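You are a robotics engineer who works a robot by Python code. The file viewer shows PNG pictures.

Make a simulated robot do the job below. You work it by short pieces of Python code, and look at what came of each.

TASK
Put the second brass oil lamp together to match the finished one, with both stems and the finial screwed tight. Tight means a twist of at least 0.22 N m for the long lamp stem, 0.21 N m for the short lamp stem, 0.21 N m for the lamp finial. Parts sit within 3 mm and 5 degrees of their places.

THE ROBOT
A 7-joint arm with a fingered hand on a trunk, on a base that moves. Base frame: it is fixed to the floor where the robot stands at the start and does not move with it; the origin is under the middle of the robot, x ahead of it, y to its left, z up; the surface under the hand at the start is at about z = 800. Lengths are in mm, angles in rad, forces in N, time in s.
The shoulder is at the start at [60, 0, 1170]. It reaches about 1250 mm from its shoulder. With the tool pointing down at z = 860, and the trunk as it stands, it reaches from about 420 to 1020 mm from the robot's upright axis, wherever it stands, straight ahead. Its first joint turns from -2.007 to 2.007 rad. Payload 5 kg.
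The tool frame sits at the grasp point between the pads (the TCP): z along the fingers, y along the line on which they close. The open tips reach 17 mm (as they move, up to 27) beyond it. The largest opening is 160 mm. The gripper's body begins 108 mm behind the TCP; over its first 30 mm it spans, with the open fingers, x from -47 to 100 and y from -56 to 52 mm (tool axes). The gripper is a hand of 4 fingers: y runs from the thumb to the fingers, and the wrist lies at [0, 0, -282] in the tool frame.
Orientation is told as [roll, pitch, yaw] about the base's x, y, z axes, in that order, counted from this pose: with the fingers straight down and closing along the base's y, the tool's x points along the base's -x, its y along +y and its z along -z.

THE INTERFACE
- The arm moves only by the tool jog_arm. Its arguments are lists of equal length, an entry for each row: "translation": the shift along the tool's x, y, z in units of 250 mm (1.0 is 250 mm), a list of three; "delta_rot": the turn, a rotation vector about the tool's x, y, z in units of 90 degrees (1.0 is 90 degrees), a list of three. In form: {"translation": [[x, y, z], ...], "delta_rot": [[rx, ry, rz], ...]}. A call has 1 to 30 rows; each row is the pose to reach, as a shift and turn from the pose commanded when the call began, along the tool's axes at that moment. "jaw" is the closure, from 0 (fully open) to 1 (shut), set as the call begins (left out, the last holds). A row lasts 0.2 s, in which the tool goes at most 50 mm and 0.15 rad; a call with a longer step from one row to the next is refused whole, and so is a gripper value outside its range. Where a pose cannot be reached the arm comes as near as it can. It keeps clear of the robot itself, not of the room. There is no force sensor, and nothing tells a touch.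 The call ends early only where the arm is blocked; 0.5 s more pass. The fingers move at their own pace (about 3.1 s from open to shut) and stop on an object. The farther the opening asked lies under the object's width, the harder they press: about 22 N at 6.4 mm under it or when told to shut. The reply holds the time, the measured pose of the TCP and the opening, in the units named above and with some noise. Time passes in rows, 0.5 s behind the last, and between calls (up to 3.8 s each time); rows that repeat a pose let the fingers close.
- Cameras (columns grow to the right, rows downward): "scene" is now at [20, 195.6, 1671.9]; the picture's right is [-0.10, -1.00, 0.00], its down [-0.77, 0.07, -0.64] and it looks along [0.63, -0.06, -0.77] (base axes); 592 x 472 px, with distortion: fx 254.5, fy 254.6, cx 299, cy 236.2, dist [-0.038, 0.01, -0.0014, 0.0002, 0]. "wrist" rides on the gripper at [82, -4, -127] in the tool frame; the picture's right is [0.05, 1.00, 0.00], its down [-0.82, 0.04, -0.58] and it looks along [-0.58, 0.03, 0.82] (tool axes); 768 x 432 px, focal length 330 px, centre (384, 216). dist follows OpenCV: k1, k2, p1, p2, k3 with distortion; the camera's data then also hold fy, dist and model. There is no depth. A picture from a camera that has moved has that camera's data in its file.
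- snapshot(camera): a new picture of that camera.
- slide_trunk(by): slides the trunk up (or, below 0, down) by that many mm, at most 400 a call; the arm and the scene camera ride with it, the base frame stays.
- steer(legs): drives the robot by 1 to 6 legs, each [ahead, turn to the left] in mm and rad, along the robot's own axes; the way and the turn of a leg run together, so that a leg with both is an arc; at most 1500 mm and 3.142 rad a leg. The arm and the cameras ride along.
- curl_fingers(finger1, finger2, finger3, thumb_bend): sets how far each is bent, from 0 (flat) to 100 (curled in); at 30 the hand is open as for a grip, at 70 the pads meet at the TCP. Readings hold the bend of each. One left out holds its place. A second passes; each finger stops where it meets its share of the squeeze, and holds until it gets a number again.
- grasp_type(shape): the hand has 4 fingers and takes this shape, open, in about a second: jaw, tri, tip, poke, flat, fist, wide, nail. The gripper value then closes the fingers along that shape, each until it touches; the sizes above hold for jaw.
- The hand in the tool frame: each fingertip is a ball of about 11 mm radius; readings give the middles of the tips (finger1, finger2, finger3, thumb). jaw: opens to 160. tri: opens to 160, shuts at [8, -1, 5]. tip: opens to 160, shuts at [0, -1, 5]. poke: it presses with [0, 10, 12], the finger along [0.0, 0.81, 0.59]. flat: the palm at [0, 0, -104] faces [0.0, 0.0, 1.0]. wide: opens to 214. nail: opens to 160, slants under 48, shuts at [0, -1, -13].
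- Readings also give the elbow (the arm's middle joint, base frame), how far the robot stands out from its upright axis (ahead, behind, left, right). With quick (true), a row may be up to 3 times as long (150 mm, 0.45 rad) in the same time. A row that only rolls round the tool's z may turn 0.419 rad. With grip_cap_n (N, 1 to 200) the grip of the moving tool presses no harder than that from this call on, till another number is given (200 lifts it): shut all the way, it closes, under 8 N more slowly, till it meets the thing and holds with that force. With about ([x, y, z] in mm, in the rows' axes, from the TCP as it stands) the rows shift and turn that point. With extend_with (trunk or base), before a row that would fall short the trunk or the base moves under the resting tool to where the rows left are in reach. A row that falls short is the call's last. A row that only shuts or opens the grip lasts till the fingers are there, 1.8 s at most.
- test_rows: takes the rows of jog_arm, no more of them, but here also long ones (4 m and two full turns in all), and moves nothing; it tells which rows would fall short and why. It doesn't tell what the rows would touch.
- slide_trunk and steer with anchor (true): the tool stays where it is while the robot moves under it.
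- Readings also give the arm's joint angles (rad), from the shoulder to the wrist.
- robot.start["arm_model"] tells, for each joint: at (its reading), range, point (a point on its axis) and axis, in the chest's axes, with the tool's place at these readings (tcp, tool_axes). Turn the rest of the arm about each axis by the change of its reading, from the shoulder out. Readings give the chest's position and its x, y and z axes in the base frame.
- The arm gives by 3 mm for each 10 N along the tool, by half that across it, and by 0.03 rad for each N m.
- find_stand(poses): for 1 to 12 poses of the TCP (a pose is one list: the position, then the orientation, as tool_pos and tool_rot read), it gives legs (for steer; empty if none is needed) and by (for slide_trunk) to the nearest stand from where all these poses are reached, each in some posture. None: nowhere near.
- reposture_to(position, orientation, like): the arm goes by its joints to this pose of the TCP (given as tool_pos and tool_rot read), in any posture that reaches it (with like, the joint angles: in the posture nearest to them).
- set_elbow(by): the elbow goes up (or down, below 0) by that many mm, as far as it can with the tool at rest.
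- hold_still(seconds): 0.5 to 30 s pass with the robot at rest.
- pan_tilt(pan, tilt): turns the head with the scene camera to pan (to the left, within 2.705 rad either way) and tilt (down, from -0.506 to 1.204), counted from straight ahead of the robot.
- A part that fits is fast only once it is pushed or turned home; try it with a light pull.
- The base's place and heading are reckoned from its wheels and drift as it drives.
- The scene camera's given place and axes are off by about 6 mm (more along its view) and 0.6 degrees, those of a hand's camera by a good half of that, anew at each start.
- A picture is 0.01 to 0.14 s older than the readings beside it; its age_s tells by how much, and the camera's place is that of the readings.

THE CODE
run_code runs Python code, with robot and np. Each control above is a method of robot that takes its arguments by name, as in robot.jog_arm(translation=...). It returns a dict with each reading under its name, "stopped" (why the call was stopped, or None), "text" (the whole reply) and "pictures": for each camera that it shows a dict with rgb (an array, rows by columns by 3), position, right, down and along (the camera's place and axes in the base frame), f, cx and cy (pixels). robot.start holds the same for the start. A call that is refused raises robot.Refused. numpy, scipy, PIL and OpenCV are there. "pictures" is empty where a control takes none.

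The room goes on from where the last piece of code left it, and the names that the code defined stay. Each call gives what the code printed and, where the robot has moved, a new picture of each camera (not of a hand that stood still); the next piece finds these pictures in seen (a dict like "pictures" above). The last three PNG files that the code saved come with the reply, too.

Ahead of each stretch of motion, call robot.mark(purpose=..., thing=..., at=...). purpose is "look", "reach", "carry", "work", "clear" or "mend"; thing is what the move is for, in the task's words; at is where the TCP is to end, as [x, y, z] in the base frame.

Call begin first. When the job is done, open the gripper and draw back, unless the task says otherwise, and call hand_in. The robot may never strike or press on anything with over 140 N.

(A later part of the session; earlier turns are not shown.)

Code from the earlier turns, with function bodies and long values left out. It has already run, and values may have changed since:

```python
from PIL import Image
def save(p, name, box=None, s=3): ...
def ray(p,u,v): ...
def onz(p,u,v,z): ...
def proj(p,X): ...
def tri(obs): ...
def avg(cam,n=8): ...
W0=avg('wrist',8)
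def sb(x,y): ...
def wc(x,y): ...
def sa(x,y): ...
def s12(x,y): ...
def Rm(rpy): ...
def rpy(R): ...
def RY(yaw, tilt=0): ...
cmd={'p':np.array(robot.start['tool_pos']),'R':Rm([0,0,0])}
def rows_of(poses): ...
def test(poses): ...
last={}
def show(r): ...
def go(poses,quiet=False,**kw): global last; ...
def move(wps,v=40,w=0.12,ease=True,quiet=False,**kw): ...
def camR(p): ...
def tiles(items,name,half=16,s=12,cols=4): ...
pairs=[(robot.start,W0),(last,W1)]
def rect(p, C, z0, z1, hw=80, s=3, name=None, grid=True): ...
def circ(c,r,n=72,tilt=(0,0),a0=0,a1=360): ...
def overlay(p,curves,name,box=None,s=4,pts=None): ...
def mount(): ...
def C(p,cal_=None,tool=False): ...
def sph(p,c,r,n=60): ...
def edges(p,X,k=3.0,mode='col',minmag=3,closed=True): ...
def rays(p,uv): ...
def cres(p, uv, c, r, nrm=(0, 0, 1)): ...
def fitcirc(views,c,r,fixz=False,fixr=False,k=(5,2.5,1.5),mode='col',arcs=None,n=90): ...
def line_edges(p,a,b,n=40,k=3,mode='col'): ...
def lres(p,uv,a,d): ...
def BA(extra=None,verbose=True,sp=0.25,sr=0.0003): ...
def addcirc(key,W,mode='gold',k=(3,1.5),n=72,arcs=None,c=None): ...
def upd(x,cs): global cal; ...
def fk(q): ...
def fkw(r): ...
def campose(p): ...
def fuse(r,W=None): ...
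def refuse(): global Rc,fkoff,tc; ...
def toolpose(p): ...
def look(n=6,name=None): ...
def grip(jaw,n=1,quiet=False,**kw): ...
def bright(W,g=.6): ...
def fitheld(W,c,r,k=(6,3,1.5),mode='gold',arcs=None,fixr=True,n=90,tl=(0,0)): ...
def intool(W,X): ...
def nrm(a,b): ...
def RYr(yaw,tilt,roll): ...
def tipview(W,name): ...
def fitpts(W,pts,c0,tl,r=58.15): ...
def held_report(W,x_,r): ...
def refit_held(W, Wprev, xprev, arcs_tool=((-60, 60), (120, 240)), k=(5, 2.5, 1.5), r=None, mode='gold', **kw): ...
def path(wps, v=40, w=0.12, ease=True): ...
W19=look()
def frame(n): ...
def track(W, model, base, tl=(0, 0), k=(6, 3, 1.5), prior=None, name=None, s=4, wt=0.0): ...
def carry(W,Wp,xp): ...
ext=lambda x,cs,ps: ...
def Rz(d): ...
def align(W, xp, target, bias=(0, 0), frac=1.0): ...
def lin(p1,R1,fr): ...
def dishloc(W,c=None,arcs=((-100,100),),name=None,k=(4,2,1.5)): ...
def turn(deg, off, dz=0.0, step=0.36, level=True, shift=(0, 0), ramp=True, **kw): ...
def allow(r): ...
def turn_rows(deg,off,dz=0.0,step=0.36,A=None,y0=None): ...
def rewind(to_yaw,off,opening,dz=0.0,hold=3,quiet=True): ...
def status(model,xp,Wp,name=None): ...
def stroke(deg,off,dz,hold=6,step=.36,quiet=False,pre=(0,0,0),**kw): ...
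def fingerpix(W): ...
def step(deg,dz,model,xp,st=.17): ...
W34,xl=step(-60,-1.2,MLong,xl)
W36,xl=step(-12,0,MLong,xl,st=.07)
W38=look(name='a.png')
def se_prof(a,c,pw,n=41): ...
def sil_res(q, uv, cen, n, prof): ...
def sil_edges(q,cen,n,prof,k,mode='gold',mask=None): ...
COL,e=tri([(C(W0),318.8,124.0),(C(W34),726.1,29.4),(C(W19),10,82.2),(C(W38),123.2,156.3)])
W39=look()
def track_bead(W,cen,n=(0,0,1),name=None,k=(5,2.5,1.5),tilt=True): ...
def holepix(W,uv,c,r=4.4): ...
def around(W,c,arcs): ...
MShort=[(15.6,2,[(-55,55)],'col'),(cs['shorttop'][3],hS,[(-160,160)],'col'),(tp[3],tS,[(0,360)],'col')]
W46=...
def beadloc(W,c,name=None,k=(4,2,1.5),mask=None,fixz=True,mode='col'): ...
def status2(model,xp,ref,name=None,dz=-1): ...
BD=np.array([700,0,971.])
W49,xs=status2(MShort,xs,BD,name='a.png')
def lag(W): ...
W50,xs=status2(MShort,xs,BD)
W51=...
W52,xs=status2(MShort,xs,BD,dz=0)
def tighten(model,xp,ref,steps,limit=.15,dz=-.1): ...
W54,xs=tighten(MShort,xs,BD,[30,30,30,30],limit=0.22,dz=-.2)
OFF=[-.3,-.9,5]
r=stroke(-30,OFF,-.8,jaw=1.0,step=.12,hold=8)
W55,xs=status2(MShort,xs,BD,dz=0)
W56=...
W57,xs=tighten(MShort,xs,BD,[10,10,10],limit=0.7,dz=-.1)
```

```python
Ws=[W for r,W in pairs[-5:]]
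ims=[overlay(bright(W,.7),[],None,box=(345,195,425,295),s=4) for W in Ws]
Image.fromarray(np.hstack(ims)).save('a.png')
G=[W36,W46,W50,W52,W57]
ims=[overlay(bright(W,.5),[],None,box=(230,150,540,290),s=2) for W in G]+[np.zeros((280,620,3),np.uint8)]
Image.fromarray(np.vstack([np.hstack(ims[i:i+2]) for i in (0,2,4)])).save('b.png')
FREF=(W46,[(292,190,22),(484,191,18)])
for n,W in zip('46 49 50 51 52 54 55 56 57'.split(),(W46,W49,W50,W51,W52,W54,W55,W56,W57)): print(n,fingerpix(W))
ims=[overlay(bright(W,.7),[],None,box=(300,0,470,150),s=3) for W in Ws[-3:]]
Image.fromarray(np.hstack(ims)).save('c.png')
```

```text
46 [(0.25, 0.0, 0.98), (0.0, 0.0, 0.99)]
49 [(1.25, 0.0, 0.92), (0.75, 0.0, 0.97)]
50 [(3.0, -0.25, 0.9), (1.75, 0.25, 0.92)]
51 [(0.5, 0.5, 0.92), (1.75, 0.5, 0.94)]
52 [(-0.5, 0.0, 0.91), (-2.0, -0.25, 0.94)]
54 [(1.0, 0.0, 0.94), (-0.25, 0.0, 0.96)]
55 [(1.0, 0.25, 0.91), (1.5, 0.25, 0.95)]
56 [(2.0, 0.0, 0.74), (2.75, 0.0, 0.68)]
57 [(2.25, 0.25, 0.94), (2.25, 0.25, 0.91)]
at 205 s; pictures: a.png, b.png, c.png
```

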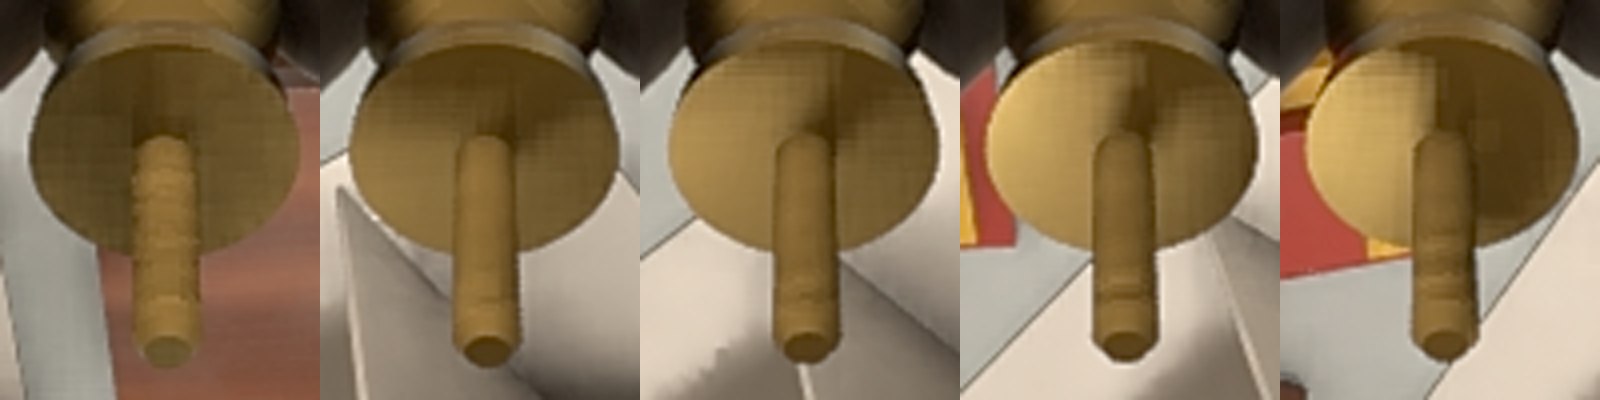

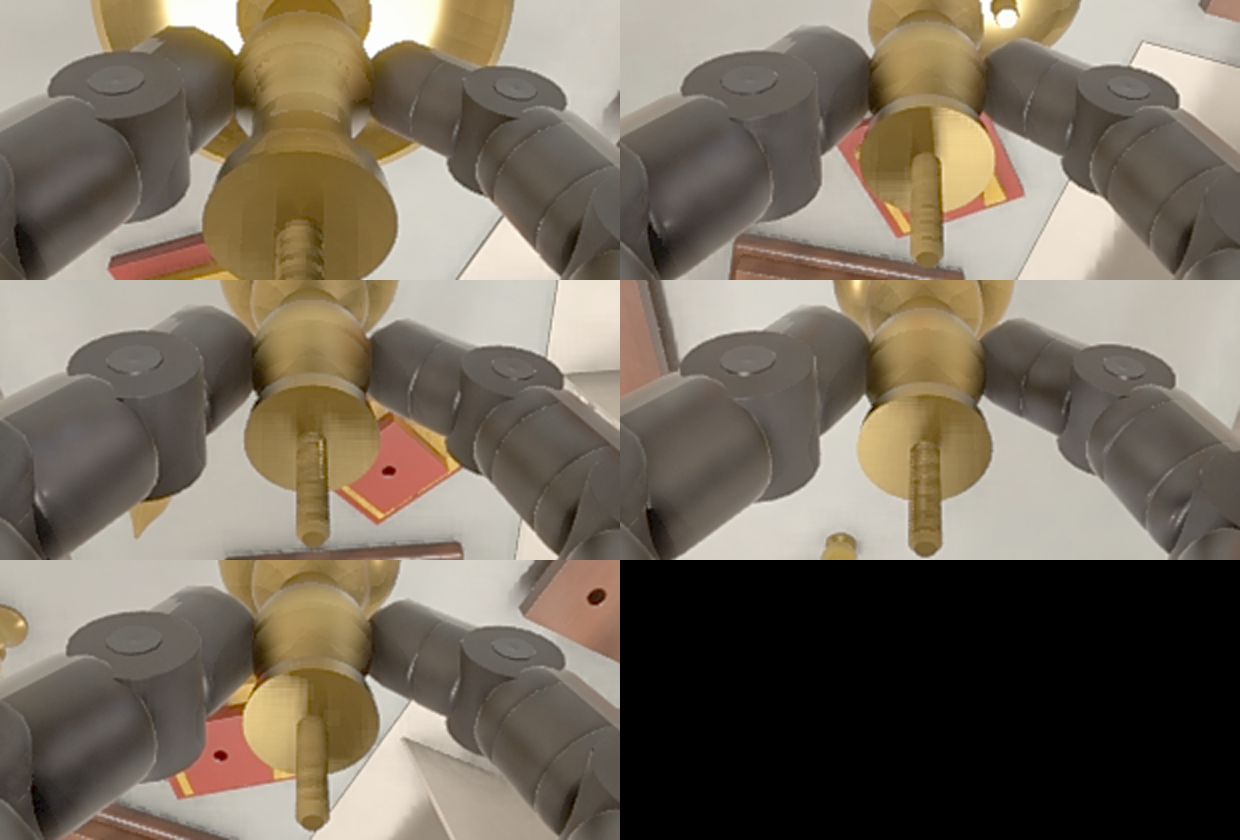

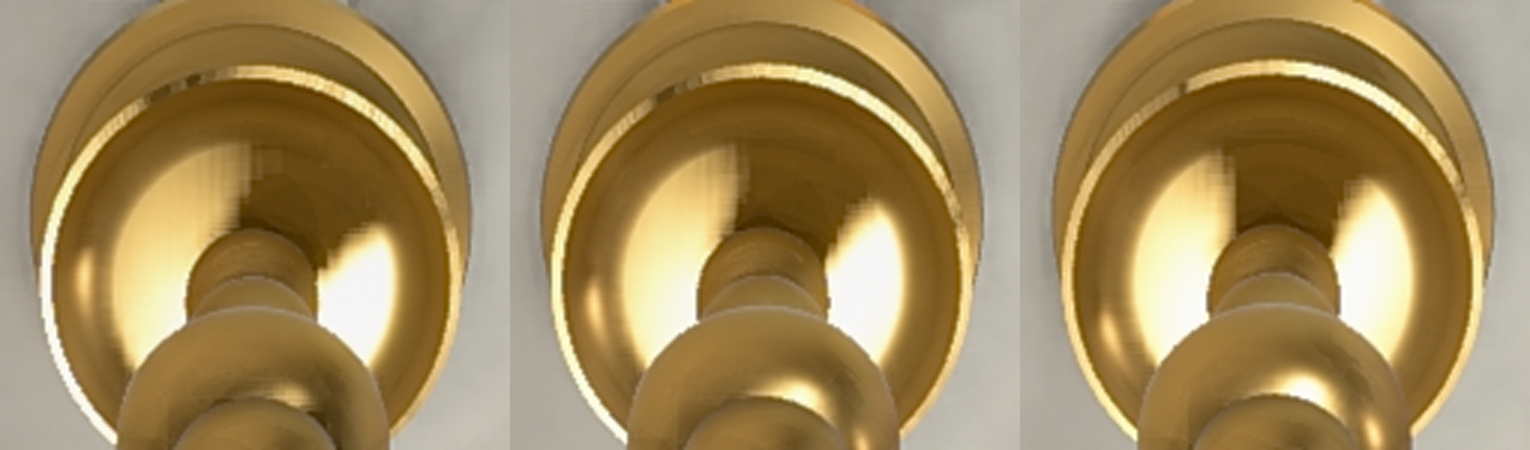

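```python
r=stroke(-10,OFF,0,hold=2,step=.07,pre=(0,0,-2.6)); print(r['fingertips'])
W58=look(); xs=track(W58,MShort,xs[:3],(0,0)); print('lag',lag(W58))
def q7lag(r):
    return np.degrees(rpy(fkw(r)[1])[2])
print([ (round(q7lag(r_),2),r_['joint angles'][6]) for r_,W in pairs[-6:]])
```

```text
stopped None | t 206.0 pos [700.5, -0.5, 1026.9] rot [ -0.23   0.23 100.84] w 24.8 bend [27.0, 65.0, 19.0, 64.0]
  q [-0.531, 0.59, -0.702, 1.834, 0.48, 0.887, 2.557] elbow [336.6, 130.3, 1566.3] chest [0.5, 0.6, 1168.9] | cmd [ 700.14    0.42 1023.28] [  0.   0. 100.]
[[29.6, 95.1, 4.7], [0.3, 21.5, 6.7], [-30.6, 101.2, 3.0], [-0.2, -24.2, 4.2]]
fused [ 700.19    0.2  1025.8 ] [ -0.31   0.19 100.85] -cmd [ 0.05 -0.23  2.52]
base [700.11   0.03 982.19] lean deg [-0.13  0.03] | in tool [ 0.    0.34 43.6 ] [ 0.13 -0.18] res [0.1, 0.14, 0.23] [16, 46, 50]
lag 0.8485525997291461
[(np.float64(170.18), 1.518), (np.float64(140.42), 1.965), (np.float64(130.61), 2.115), (np.float64(120.54), 2.264), (np.float64(110.47), 2.412), (np.float64(100.78), 2.557)]
at 206 s; pictures: scene, wrist
```

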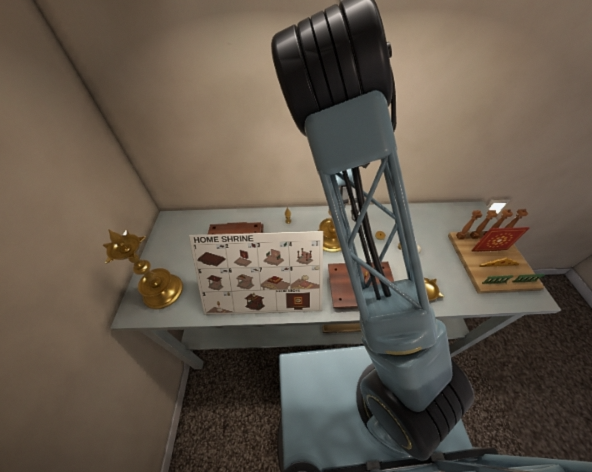

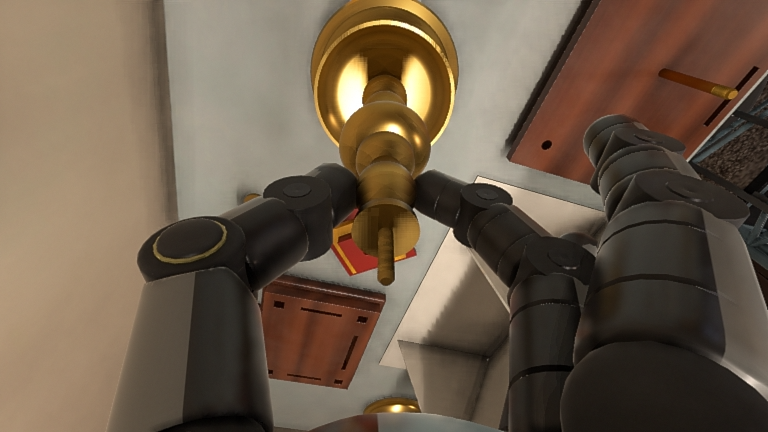

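```python
robot.mark(purpose='clear',thing='short lamp stem',at=[700,0,1026])
p=cmd['p']+[0,0,2.6]
r=go([(cmd['p'],cmd['R'])]+[(p,cmd['R'])]*3,jaw=1-60/160)
W59=look(); print('lag',lag(W59))
xs=track(W59,MShort,xs[:3],(0,0)); print(beadloc(W59,BD,fixz=False))
# collar model
views=[C(W) for W in (W0,W34,W38,W39)]
x_,E,m=fitcirc(views[2:],[COL[0],COL[1],815.4],21.5,k=(4,2,1.5),arcs=[around(W38,COL,[(70,290)]),around(W39,COL,[(70,290)])]); print(x_,m)
ims=[rect(C(W),COL,780,850,hw=32,s=8) for W in (W38,W39,W0)]
Image.fromarray(np.hstack(ims)).save('a.png')
overlay(bright(C(W39)),[circ(x_[:3],x_[3]),circ([x_[0],x_[1],800.5],x_[3])],'b.png',s=7)
```

```text
stopped None | t 208.8 pos [699.7, 1.3, 1024.6] rot [ -0.23   0.06 100.15] w 60.0 bend [1.0, 55.0, 2.0, 55.0]
  q [-0.532, 0.592, -0.703, 1.834, 0.482, 0.89, 2.566] elbow [335.7, 132.2, 1567.8] chest [0.6, 0.7, 1168.8] | cmd [ 700.14    0.42 1025.88] [  0.   0. 100.]
fused [ 699.75    1.48 1024.47] [ -0.16   0.12 100.19] -cmd [-0.39  1.05 -1.4 ]
lag 0.1907881490545833
base [700.17   0.82 981.34] lean deg [-0.03  0.11] | in tool [ 0.63 -0.18 43.14] [ 0.   -0.15] res [0.2, 0.13, 0.19] [16, 52, 54]
(array([700.28,   0.55, 970.62]), 0.32870785021816573)
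[ 689.72 -213.09  810.86   21.68] 0.10533253435956288
at 209 s; pictures: scene, wrist, a.png, b.png
```

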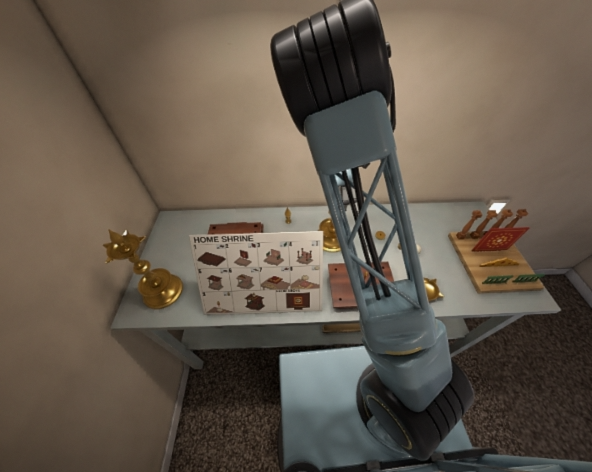

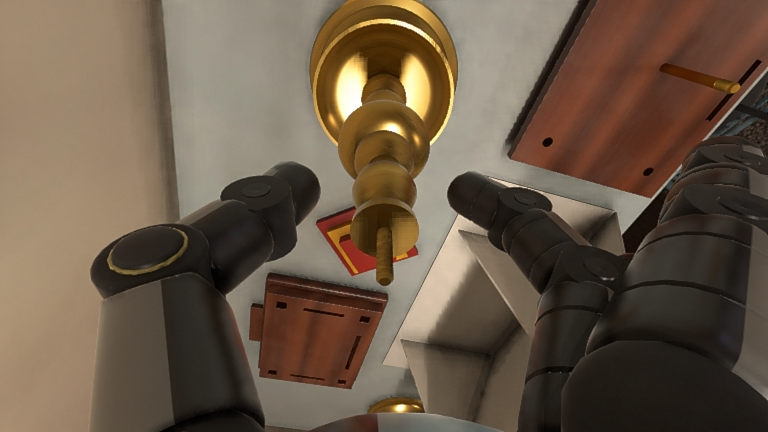

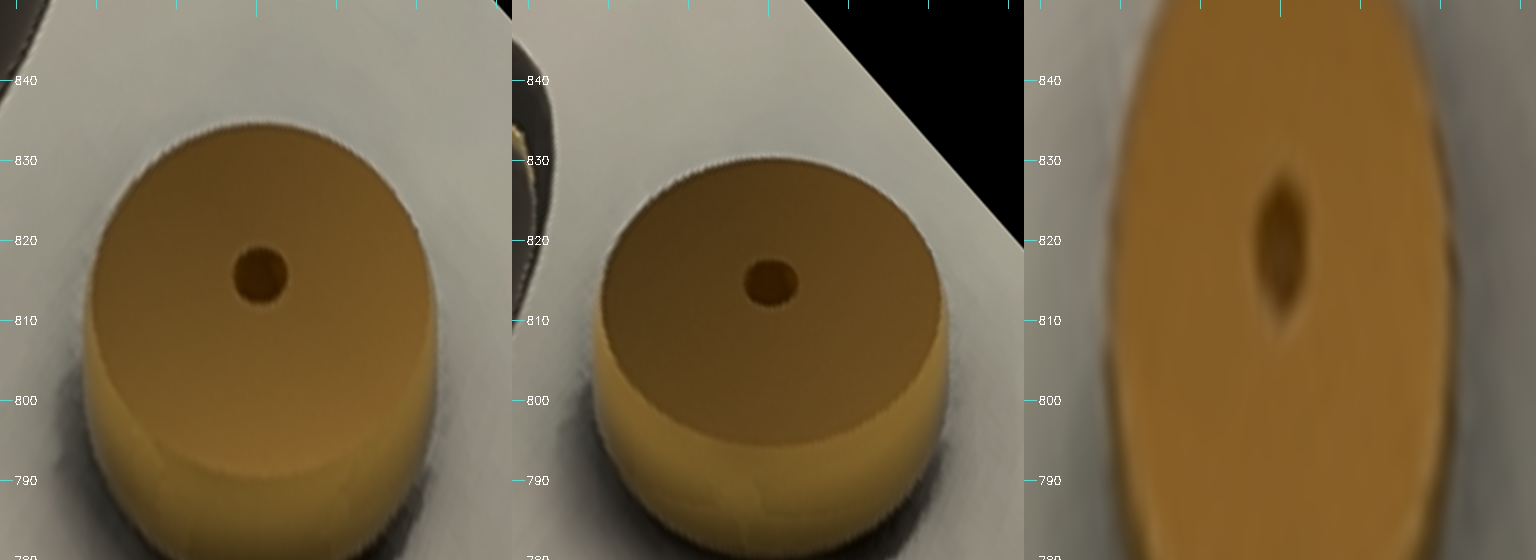

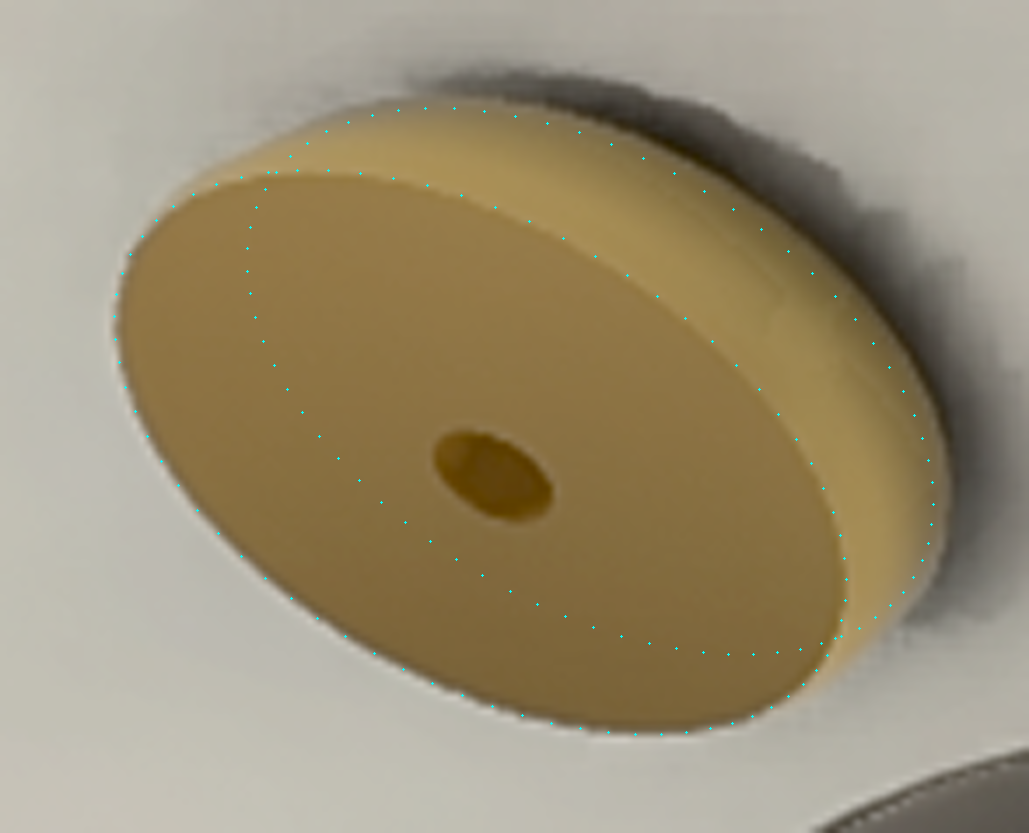

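```python
SSb=xs.copy()
robot.mark(purpose='reach',thing='brass collar of the lamp',at=[692.6,-216.4,819])
tg=np.array([692.6,-216.4,842])+RY(-165)[:,1]*1.5
wps=[([706,-60,1022],-254,0),([698,-185,940],-200,0),([tg[0],tg[1]+2,872],-168,0),(tg,-165,0)]
poses,y=path(wps,v=34,w=.13); t=test(poses)['text']; print(len(poses),t)
if t.startswith('every'):
    r=move(wps,v=34,w=.13); print(r['fingertips'])
    W60=look()
    q=C(W60)
    MCol=[(21.2,14.6,[(0,360)],'col'),(3.35,14.6,[(0,360)],'col')]
    xc=track(W60,MCol,[692.6,-216.4,800.6],wt=3000,name='a.png',s=7,prior=lambda y: np.array([(y[2]-800.6)*1.]))
```

```text
16 every row is in reach
fingertips at the last pose, as now bent (base frame): [[754.0, -330.0, 857.0], [703.0, -255.0, 836.0], [695.0, -343.0, 855.0], [682.0, -176.0, 838.0]]
stopped None | t 212.3 pos [690.5, -217.7, 840.8] rot [   0.06   -0.17 -164.9 ] w 60.2 bend [1.0, 55.0, 2.0, 55.0]
  q [0.183, 0.801, -0.195, 1.787, 0.253, 0.579, 0.771] elbow [439.2, -82.3, 1485.7] chest [0.7, 0.3, 1168.8] | cmd [ 692.99 -217.85  842.  ] [   0.    0. -165.]
[[29.6, 125.6, -14.1], [-0.5, 40.5, 5.4], [-29.9, 123.2, -13.1], [0.3, -43.3, 3.8]]
fused [ 691.24 -217.19  841.24] [   0.04   -0.15 -164.82] -cmd [-1.75  0.66 -0.76]
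base [ 693.23 -216.38  798.59] lean deg [-0. -0.] | in tool [ 2.24 -0.3  42.64] [-0.15  0.04] res [0.35, 0.27] [55, 60]
at 212 s; pictures: scene, wrist, a.png
```

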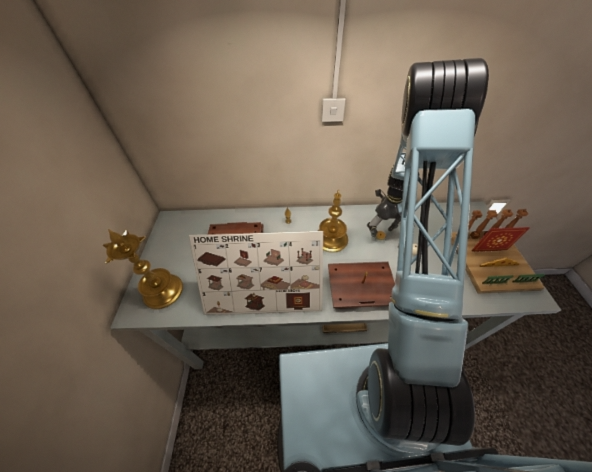

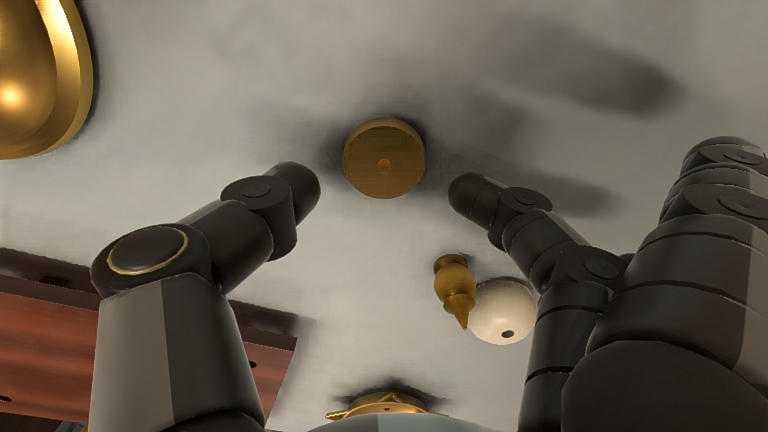

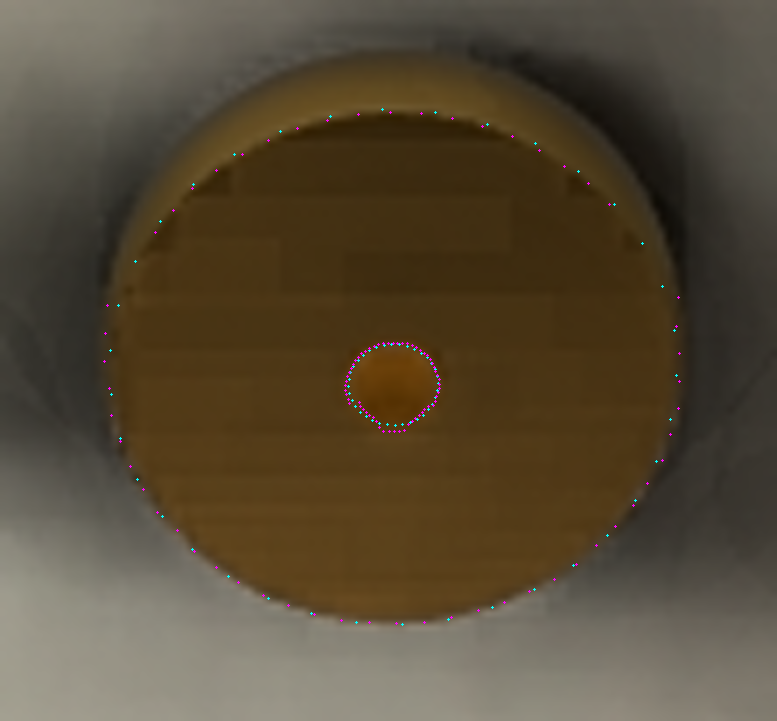

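```python
h60=proj(q,xc[:3]+[0,0,14.6])[0]; print(h60)
h39=proj(C(W39),fitcirc([C(W39)],onz(C(W39),82,184.5,815),3.4,fixz=True,n=24,k=(3,1.5))[0][:3])[0]
COL,e=tri([(C(W0),318.8,124.0),(C(W34),726.1,29.4),(C(W19),10,82.2),(C(W38),123.2,156.3),(C(W39),*h39),(q,*h60)]); print(COL,e)
xx=fitcirc([q],onz(q,*h60,COL[2]),21,fixz=True,k=(2,1.5),arcs=[around(W60,COL,[(-65,65),(115,245)])])[0]; print(xx)
HC=COL[2]-800.55
MCol=[(xx[3],HC,[(-62,62),(118,242)],'col'),(3.4,HC,[(0,360)],'col')]
ct=intool(W60,xx[:3]); print('in tool',ct)
tg=cmd['p']+W60['Rt']@np.array([ct[0],ct[1]+1.3,0]); tg[2]=819.2; R=cmd['R']
r=go([(tg+[0,0,z],R) for z in (18,10,4,1,0)],jaw=1-51/160,quiet=True)
r=go([(tg,R)]*6,jaw=1.0,grip_cap_n=14); print(r['fingertips'])
W61=look()
xc=track(W61,MCol,[xx[0],xx[1],800.55],name='a.png',s=7)
```

```text
[383.72 164.55]
[ 693.04 -216.48  815.37] [1.1, 1.1, 1.0, 0.5, 0.3, 1.2]
[ 694.16 -216.07  815.37   20.78]
in tool [ 3.18 -0.34 25.86]
stopped None | t 215.5 pos [695.2, -217.3, 819.8] rot [   0.17   -0.11 -165.18] w 38.0 bend [18.0, 61.0, 19.0, 60.0]
  q [0.188, 0.843, -0.187, 1.772, 0.264, 0.553, 0.77] elbow [452.4, -84.5, 1470.6] chest [0.6, 0.4, 1168.8] | cmd [ 696.31 -217.95  819.2 ] [   0.    0. -165.]
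[[30.1, 105.4, -0.5], [-0.1, 28.5, 5.5], [-30.4, 104.3, 0.5], [0.6, -32.8, 4.2]]
fused [ 694.75 -216.68  817.86] [   0.08   -0.1  -165.06] -cmd [-1.56  1.27 -1.34]
base [ 693.52 -215.92  801.  ] lean deg [-0.66  0.02] | in tool [-0.96 -1.07 16.86] [-0.73 -0.11] res [0.09, 0.09] [38, 60]
at 215 s; pictures: scene, wrist, a.png
```

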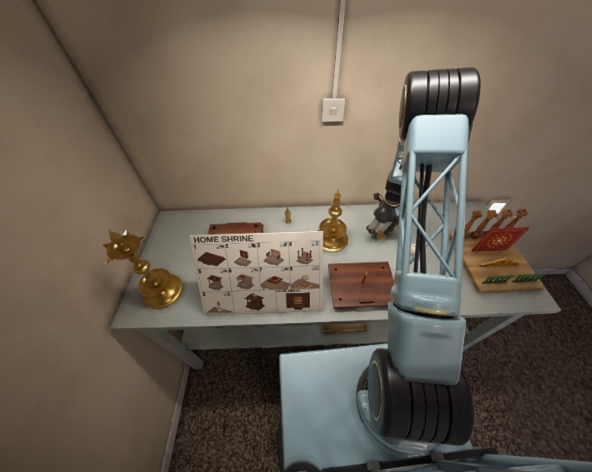

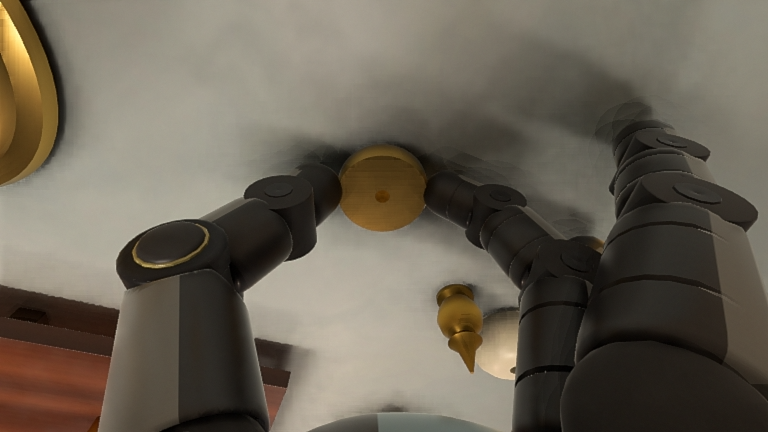

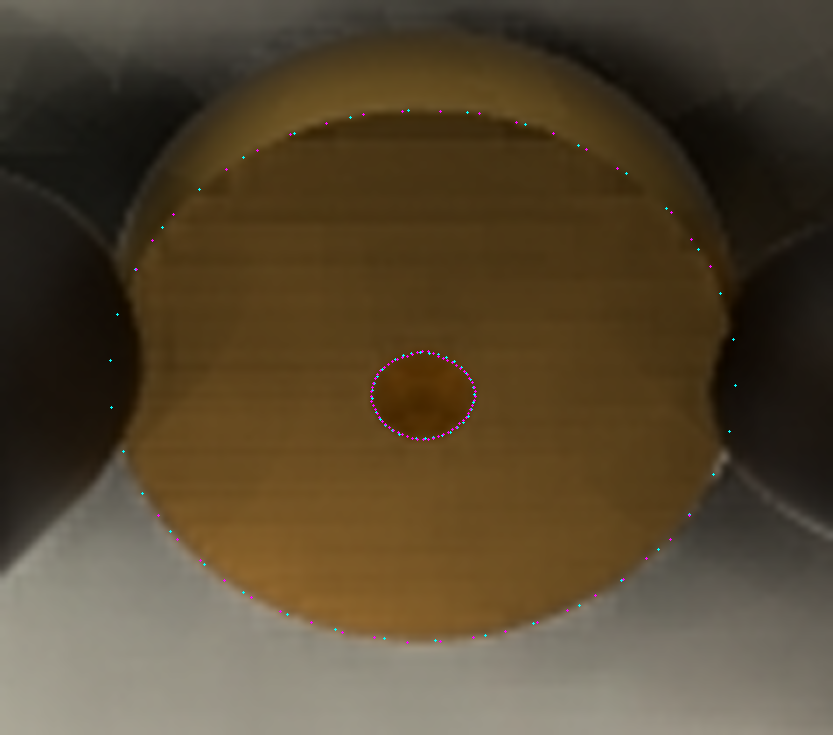

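```python
save(W61,'a.png',s=2)
```

```text
at 215 s; pictures: a.png
```

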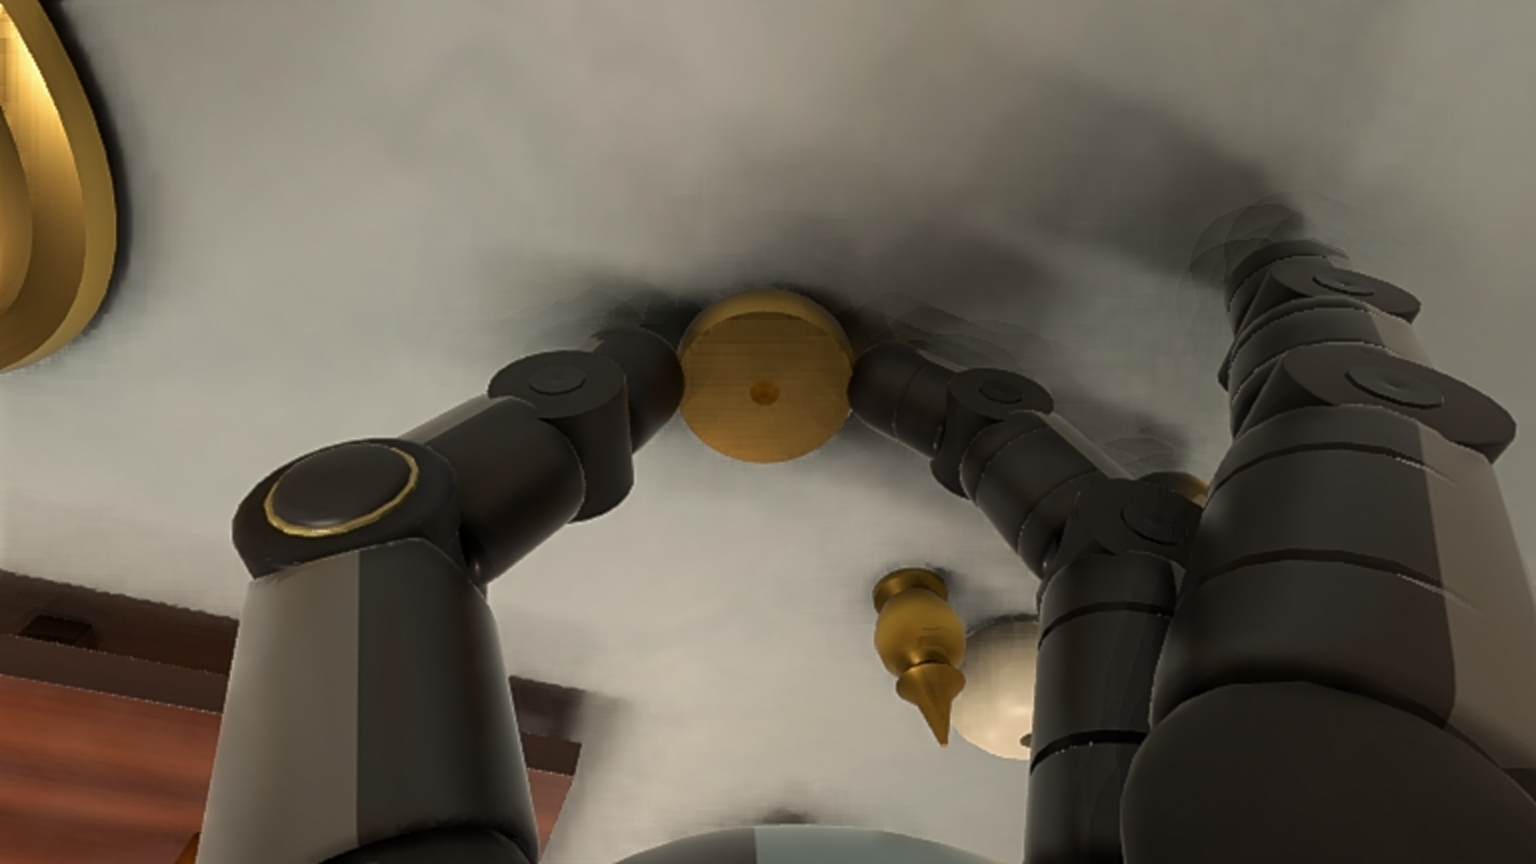

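```python
S=avg('scene',4); save(S,'s.png',None,2.5)
wps=[([696.3,-217.9,840],-165,0),([697,-200,1000],-145,0),([700,-110,1105],-115,0),([704,-28,1112],-100,0)]
poses,y=path(wps); print(len(poses)); print(test(poses)['text'])
print(last['joint angles'])
```

```text
13
every row is in reach
fingertips at the last pose, as now bent (base frame): [[812.0, -16.0, 1112.0], [731.0, -32.0, 1106.0], [801.0, -75.0, 1111.0], [672.0, -22.0, 1108.0]]
[0.188, 0.843, -0.187, 1.772, 0.264, 0.553, 0.77]
at 215 s; pictures: scene, wrist, s.png
```

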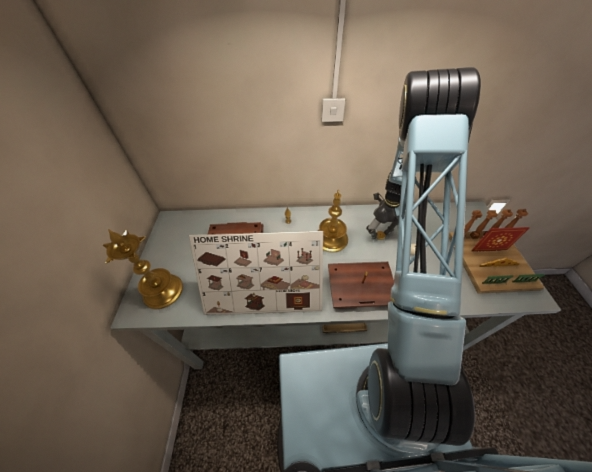

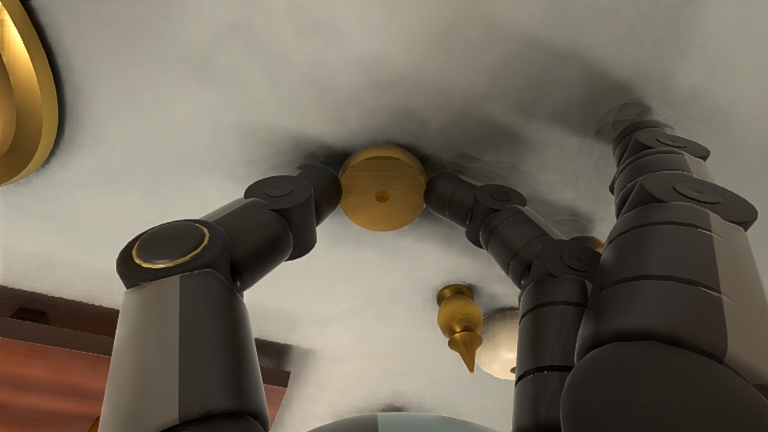

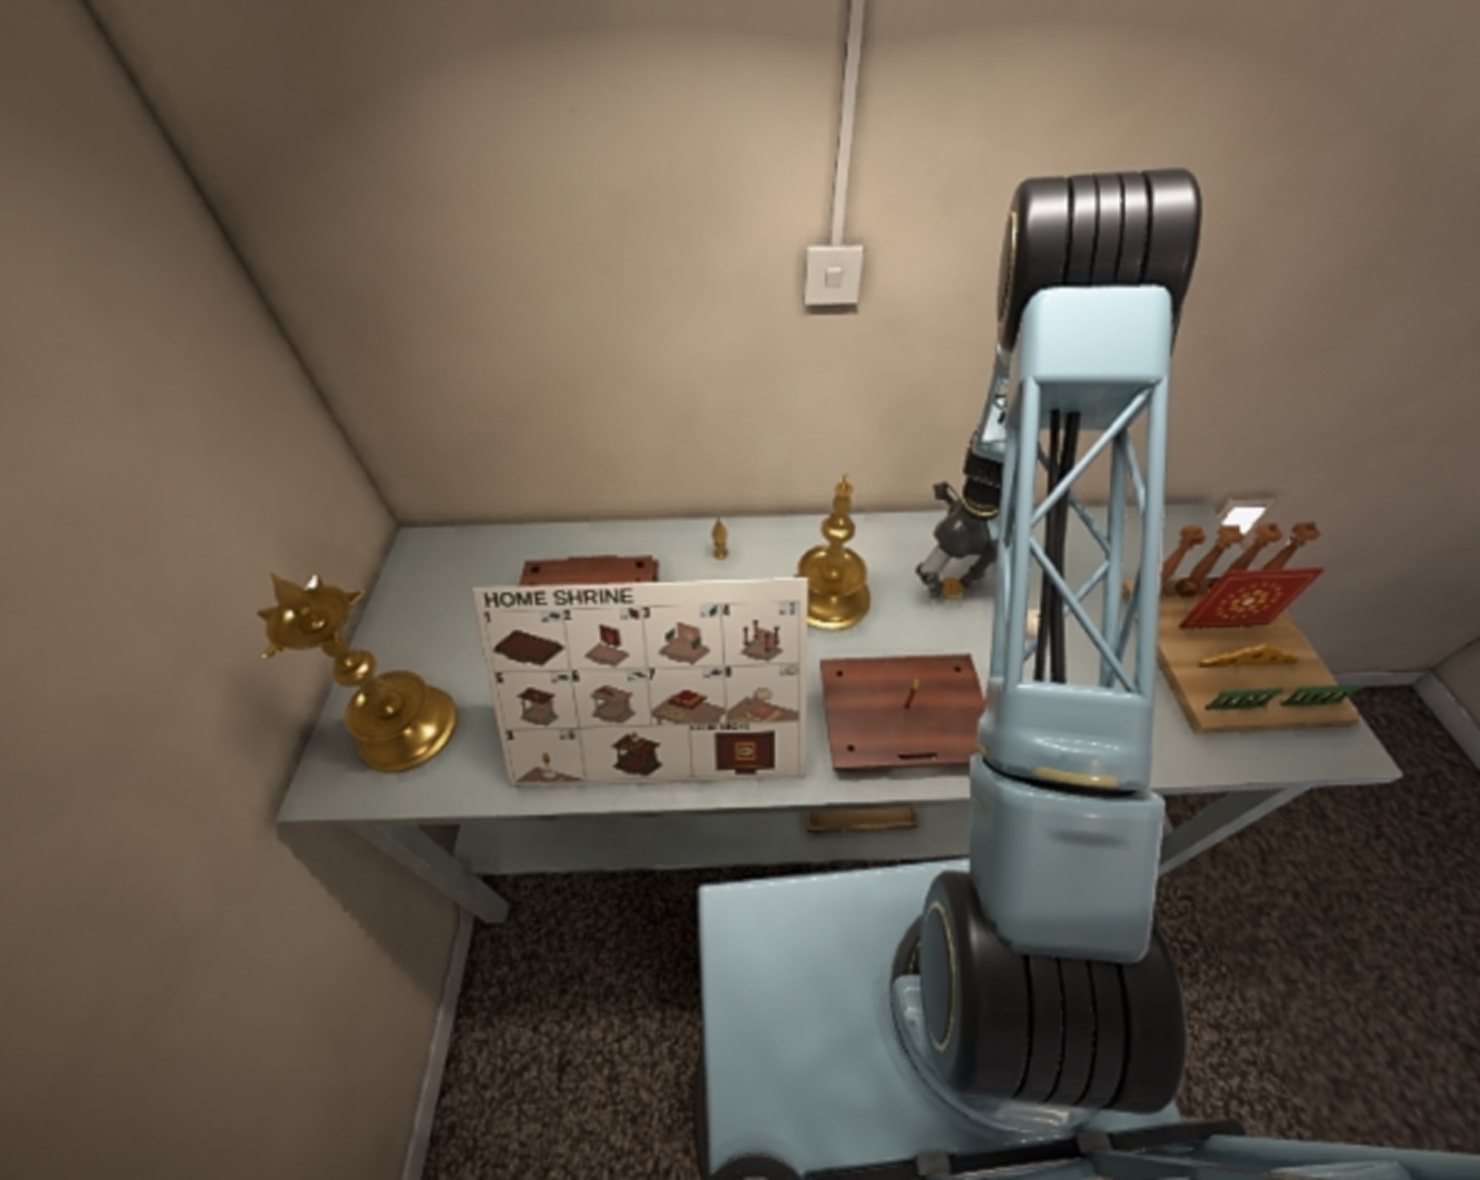

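```python
robot.mark(purpose='carry',thing='lamp collar',at=[700,0,1069])
p=cmd['p'].copy()
r=go([(p+[0,0,d],cmd['R']) for d in (3,9,17)])
W62=look(name='a.png')
b,tl=carry(W62,W61,xc); xc2=track(W62,MCol,b,tl,k=(5,2.5,1.5),name='b.png',s=6,wt=3)
```

```text
stopped None | t 216.6 pos [695.7, -217.1, 836.9] rot [   0.17   -0.11 -165.07] w 38.0 bend [24.0, 61.0, 27.0, 60.0]
  q [0.183, 0.813, -0.195, 1.777, 0.258, 0.576, 0.775] elbow [443.1, -76.5, 1482.7] chest [0.8, 0.4, 1168.8] | cmd [ 696.31 -217.95  836.2 ] [   0.    0. -165.]
fused [ 695.43 -217.3   836.58] [   0.13   -0.1  -165.11] -cmd [-0.88  0.64  0.38]
base [ 694.12 -216.54  819.39] lean deg [-0.86 -0.01] | in tool [-1.05 -1.11 17.19] [-0.93 -0.08] res [0.08, 0.09] [36, 60]
at 217 s; pictures: scene, wrist, a.png, b.png
```

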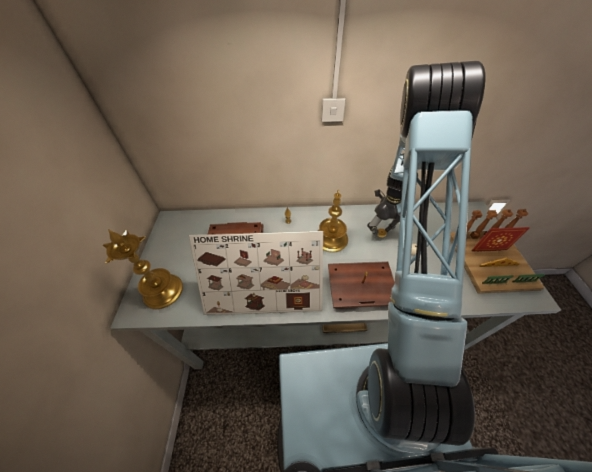

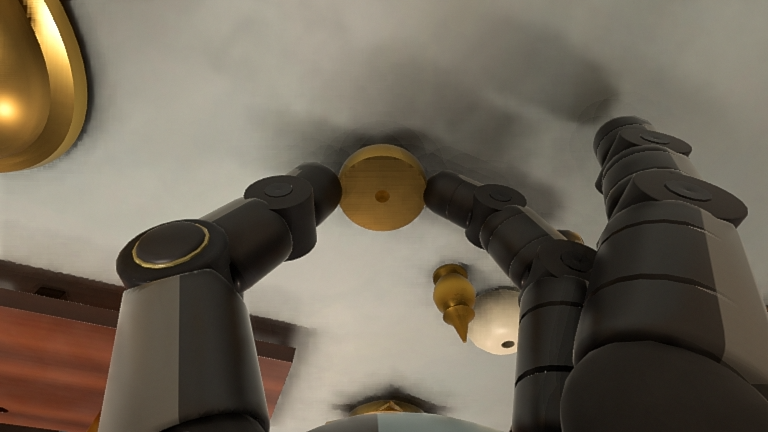

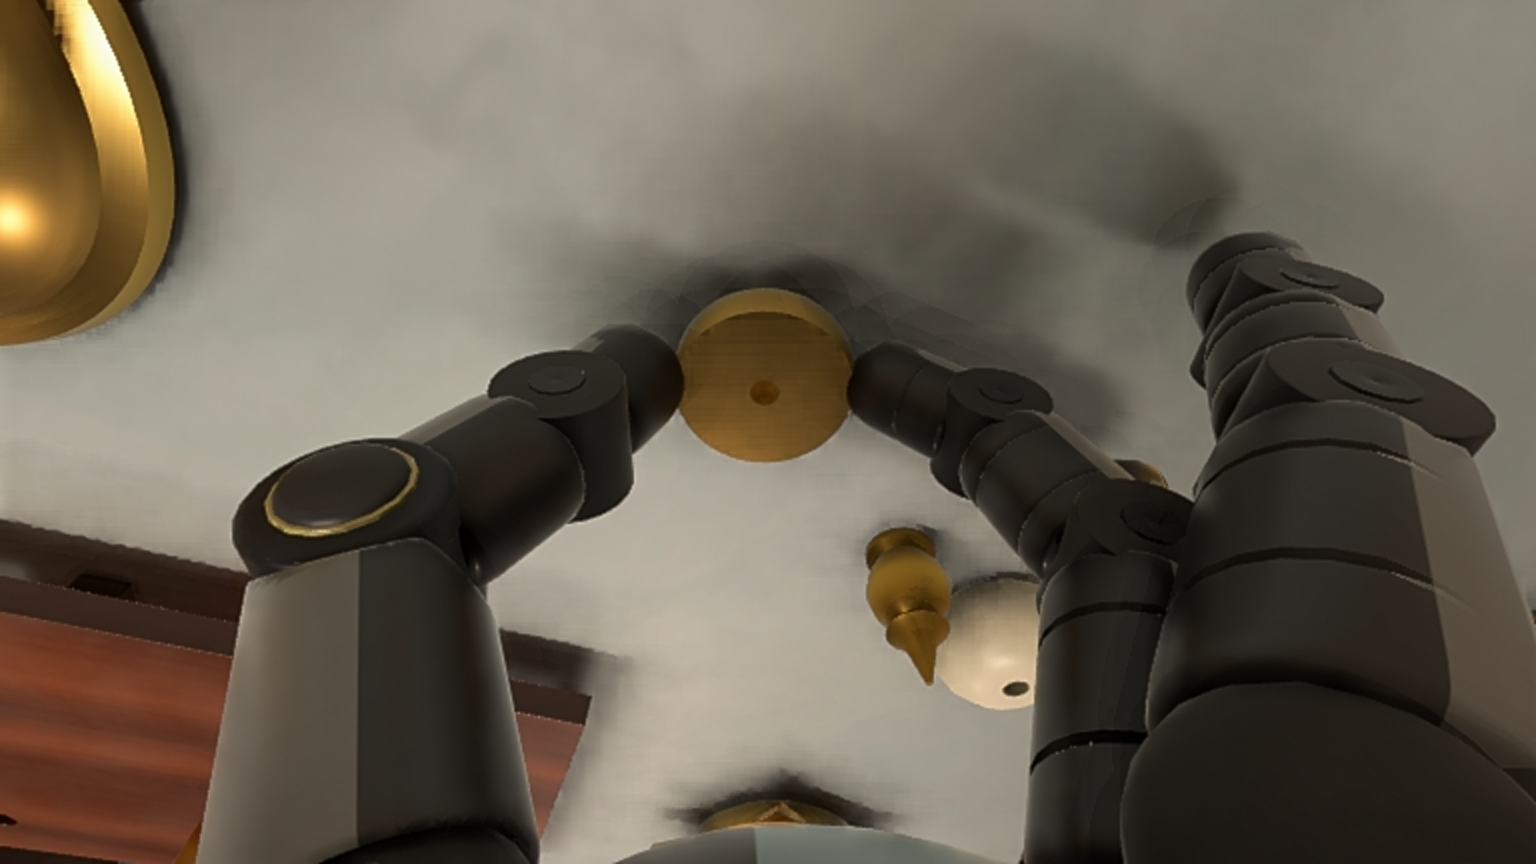

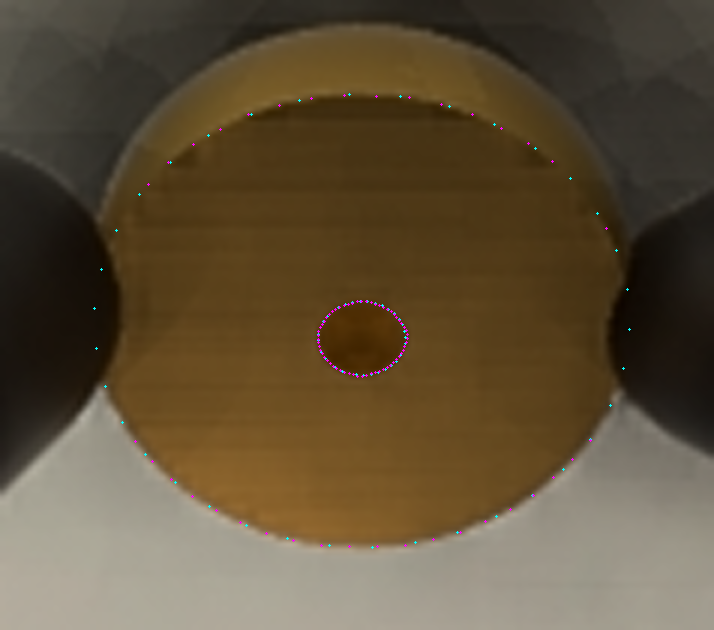

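```python
wps=[([697,-200,1000],-145,0),([698,-120,1100],-115,0),([696,-27,1104],-100,0)]
r=move(wps,v=36)
W63=look(name='a.png')
b,tl=carry(W63,W62,xc2); xc3=track(W63,MCol,b,tl,k=(5,2.5,1.5),name='b.png',s=6,wt=3)
MTop=[MShort[1],MShort[2]]
xr=track(W63,MTop,SSb[:3],(0,0),k=(6,3,1.5),wt=300,name='c.png',s=8)
```

```text
stopped None | t 219.7 pos [696.2, -26.5, 1103.3] rot [   0.06    0.23 -100.1 ] w 38.0 bend [24.0, 61.0, 27.0, 60.0]
  q [0.066, 0.4, 0.028, 1.782, -0.009, 0.958, 0.141] elbow [292.7, -14.0, 1613.5] chest [0.6, 0.6, 1168.8] | cmd [ 696.  -27. 1104.] [   0.    0. -100.]
fused [ 696.36  -26.64 1101.93] [   0.08    0.22 -100.09] -cmd [ 0.36  0.36 -2.07]
base [ 695.05  -27.96 1083.88] lean deg [-1.19 -0.14] | in tool [-1.59 -1.08 18.04] [-0.12 -1.07] res [0.09, 0.26] [38, 60]
base [700.58  -0.37 979.41] lean deg [-0.54 -0.21] | in tool [ 26.12  -0.61 122.62] [-0.08 -0.42] res [0.11, 0.41] [53, 39]
at 220 s; pictures: scene, wrist, a.png, b.png, c.png
```

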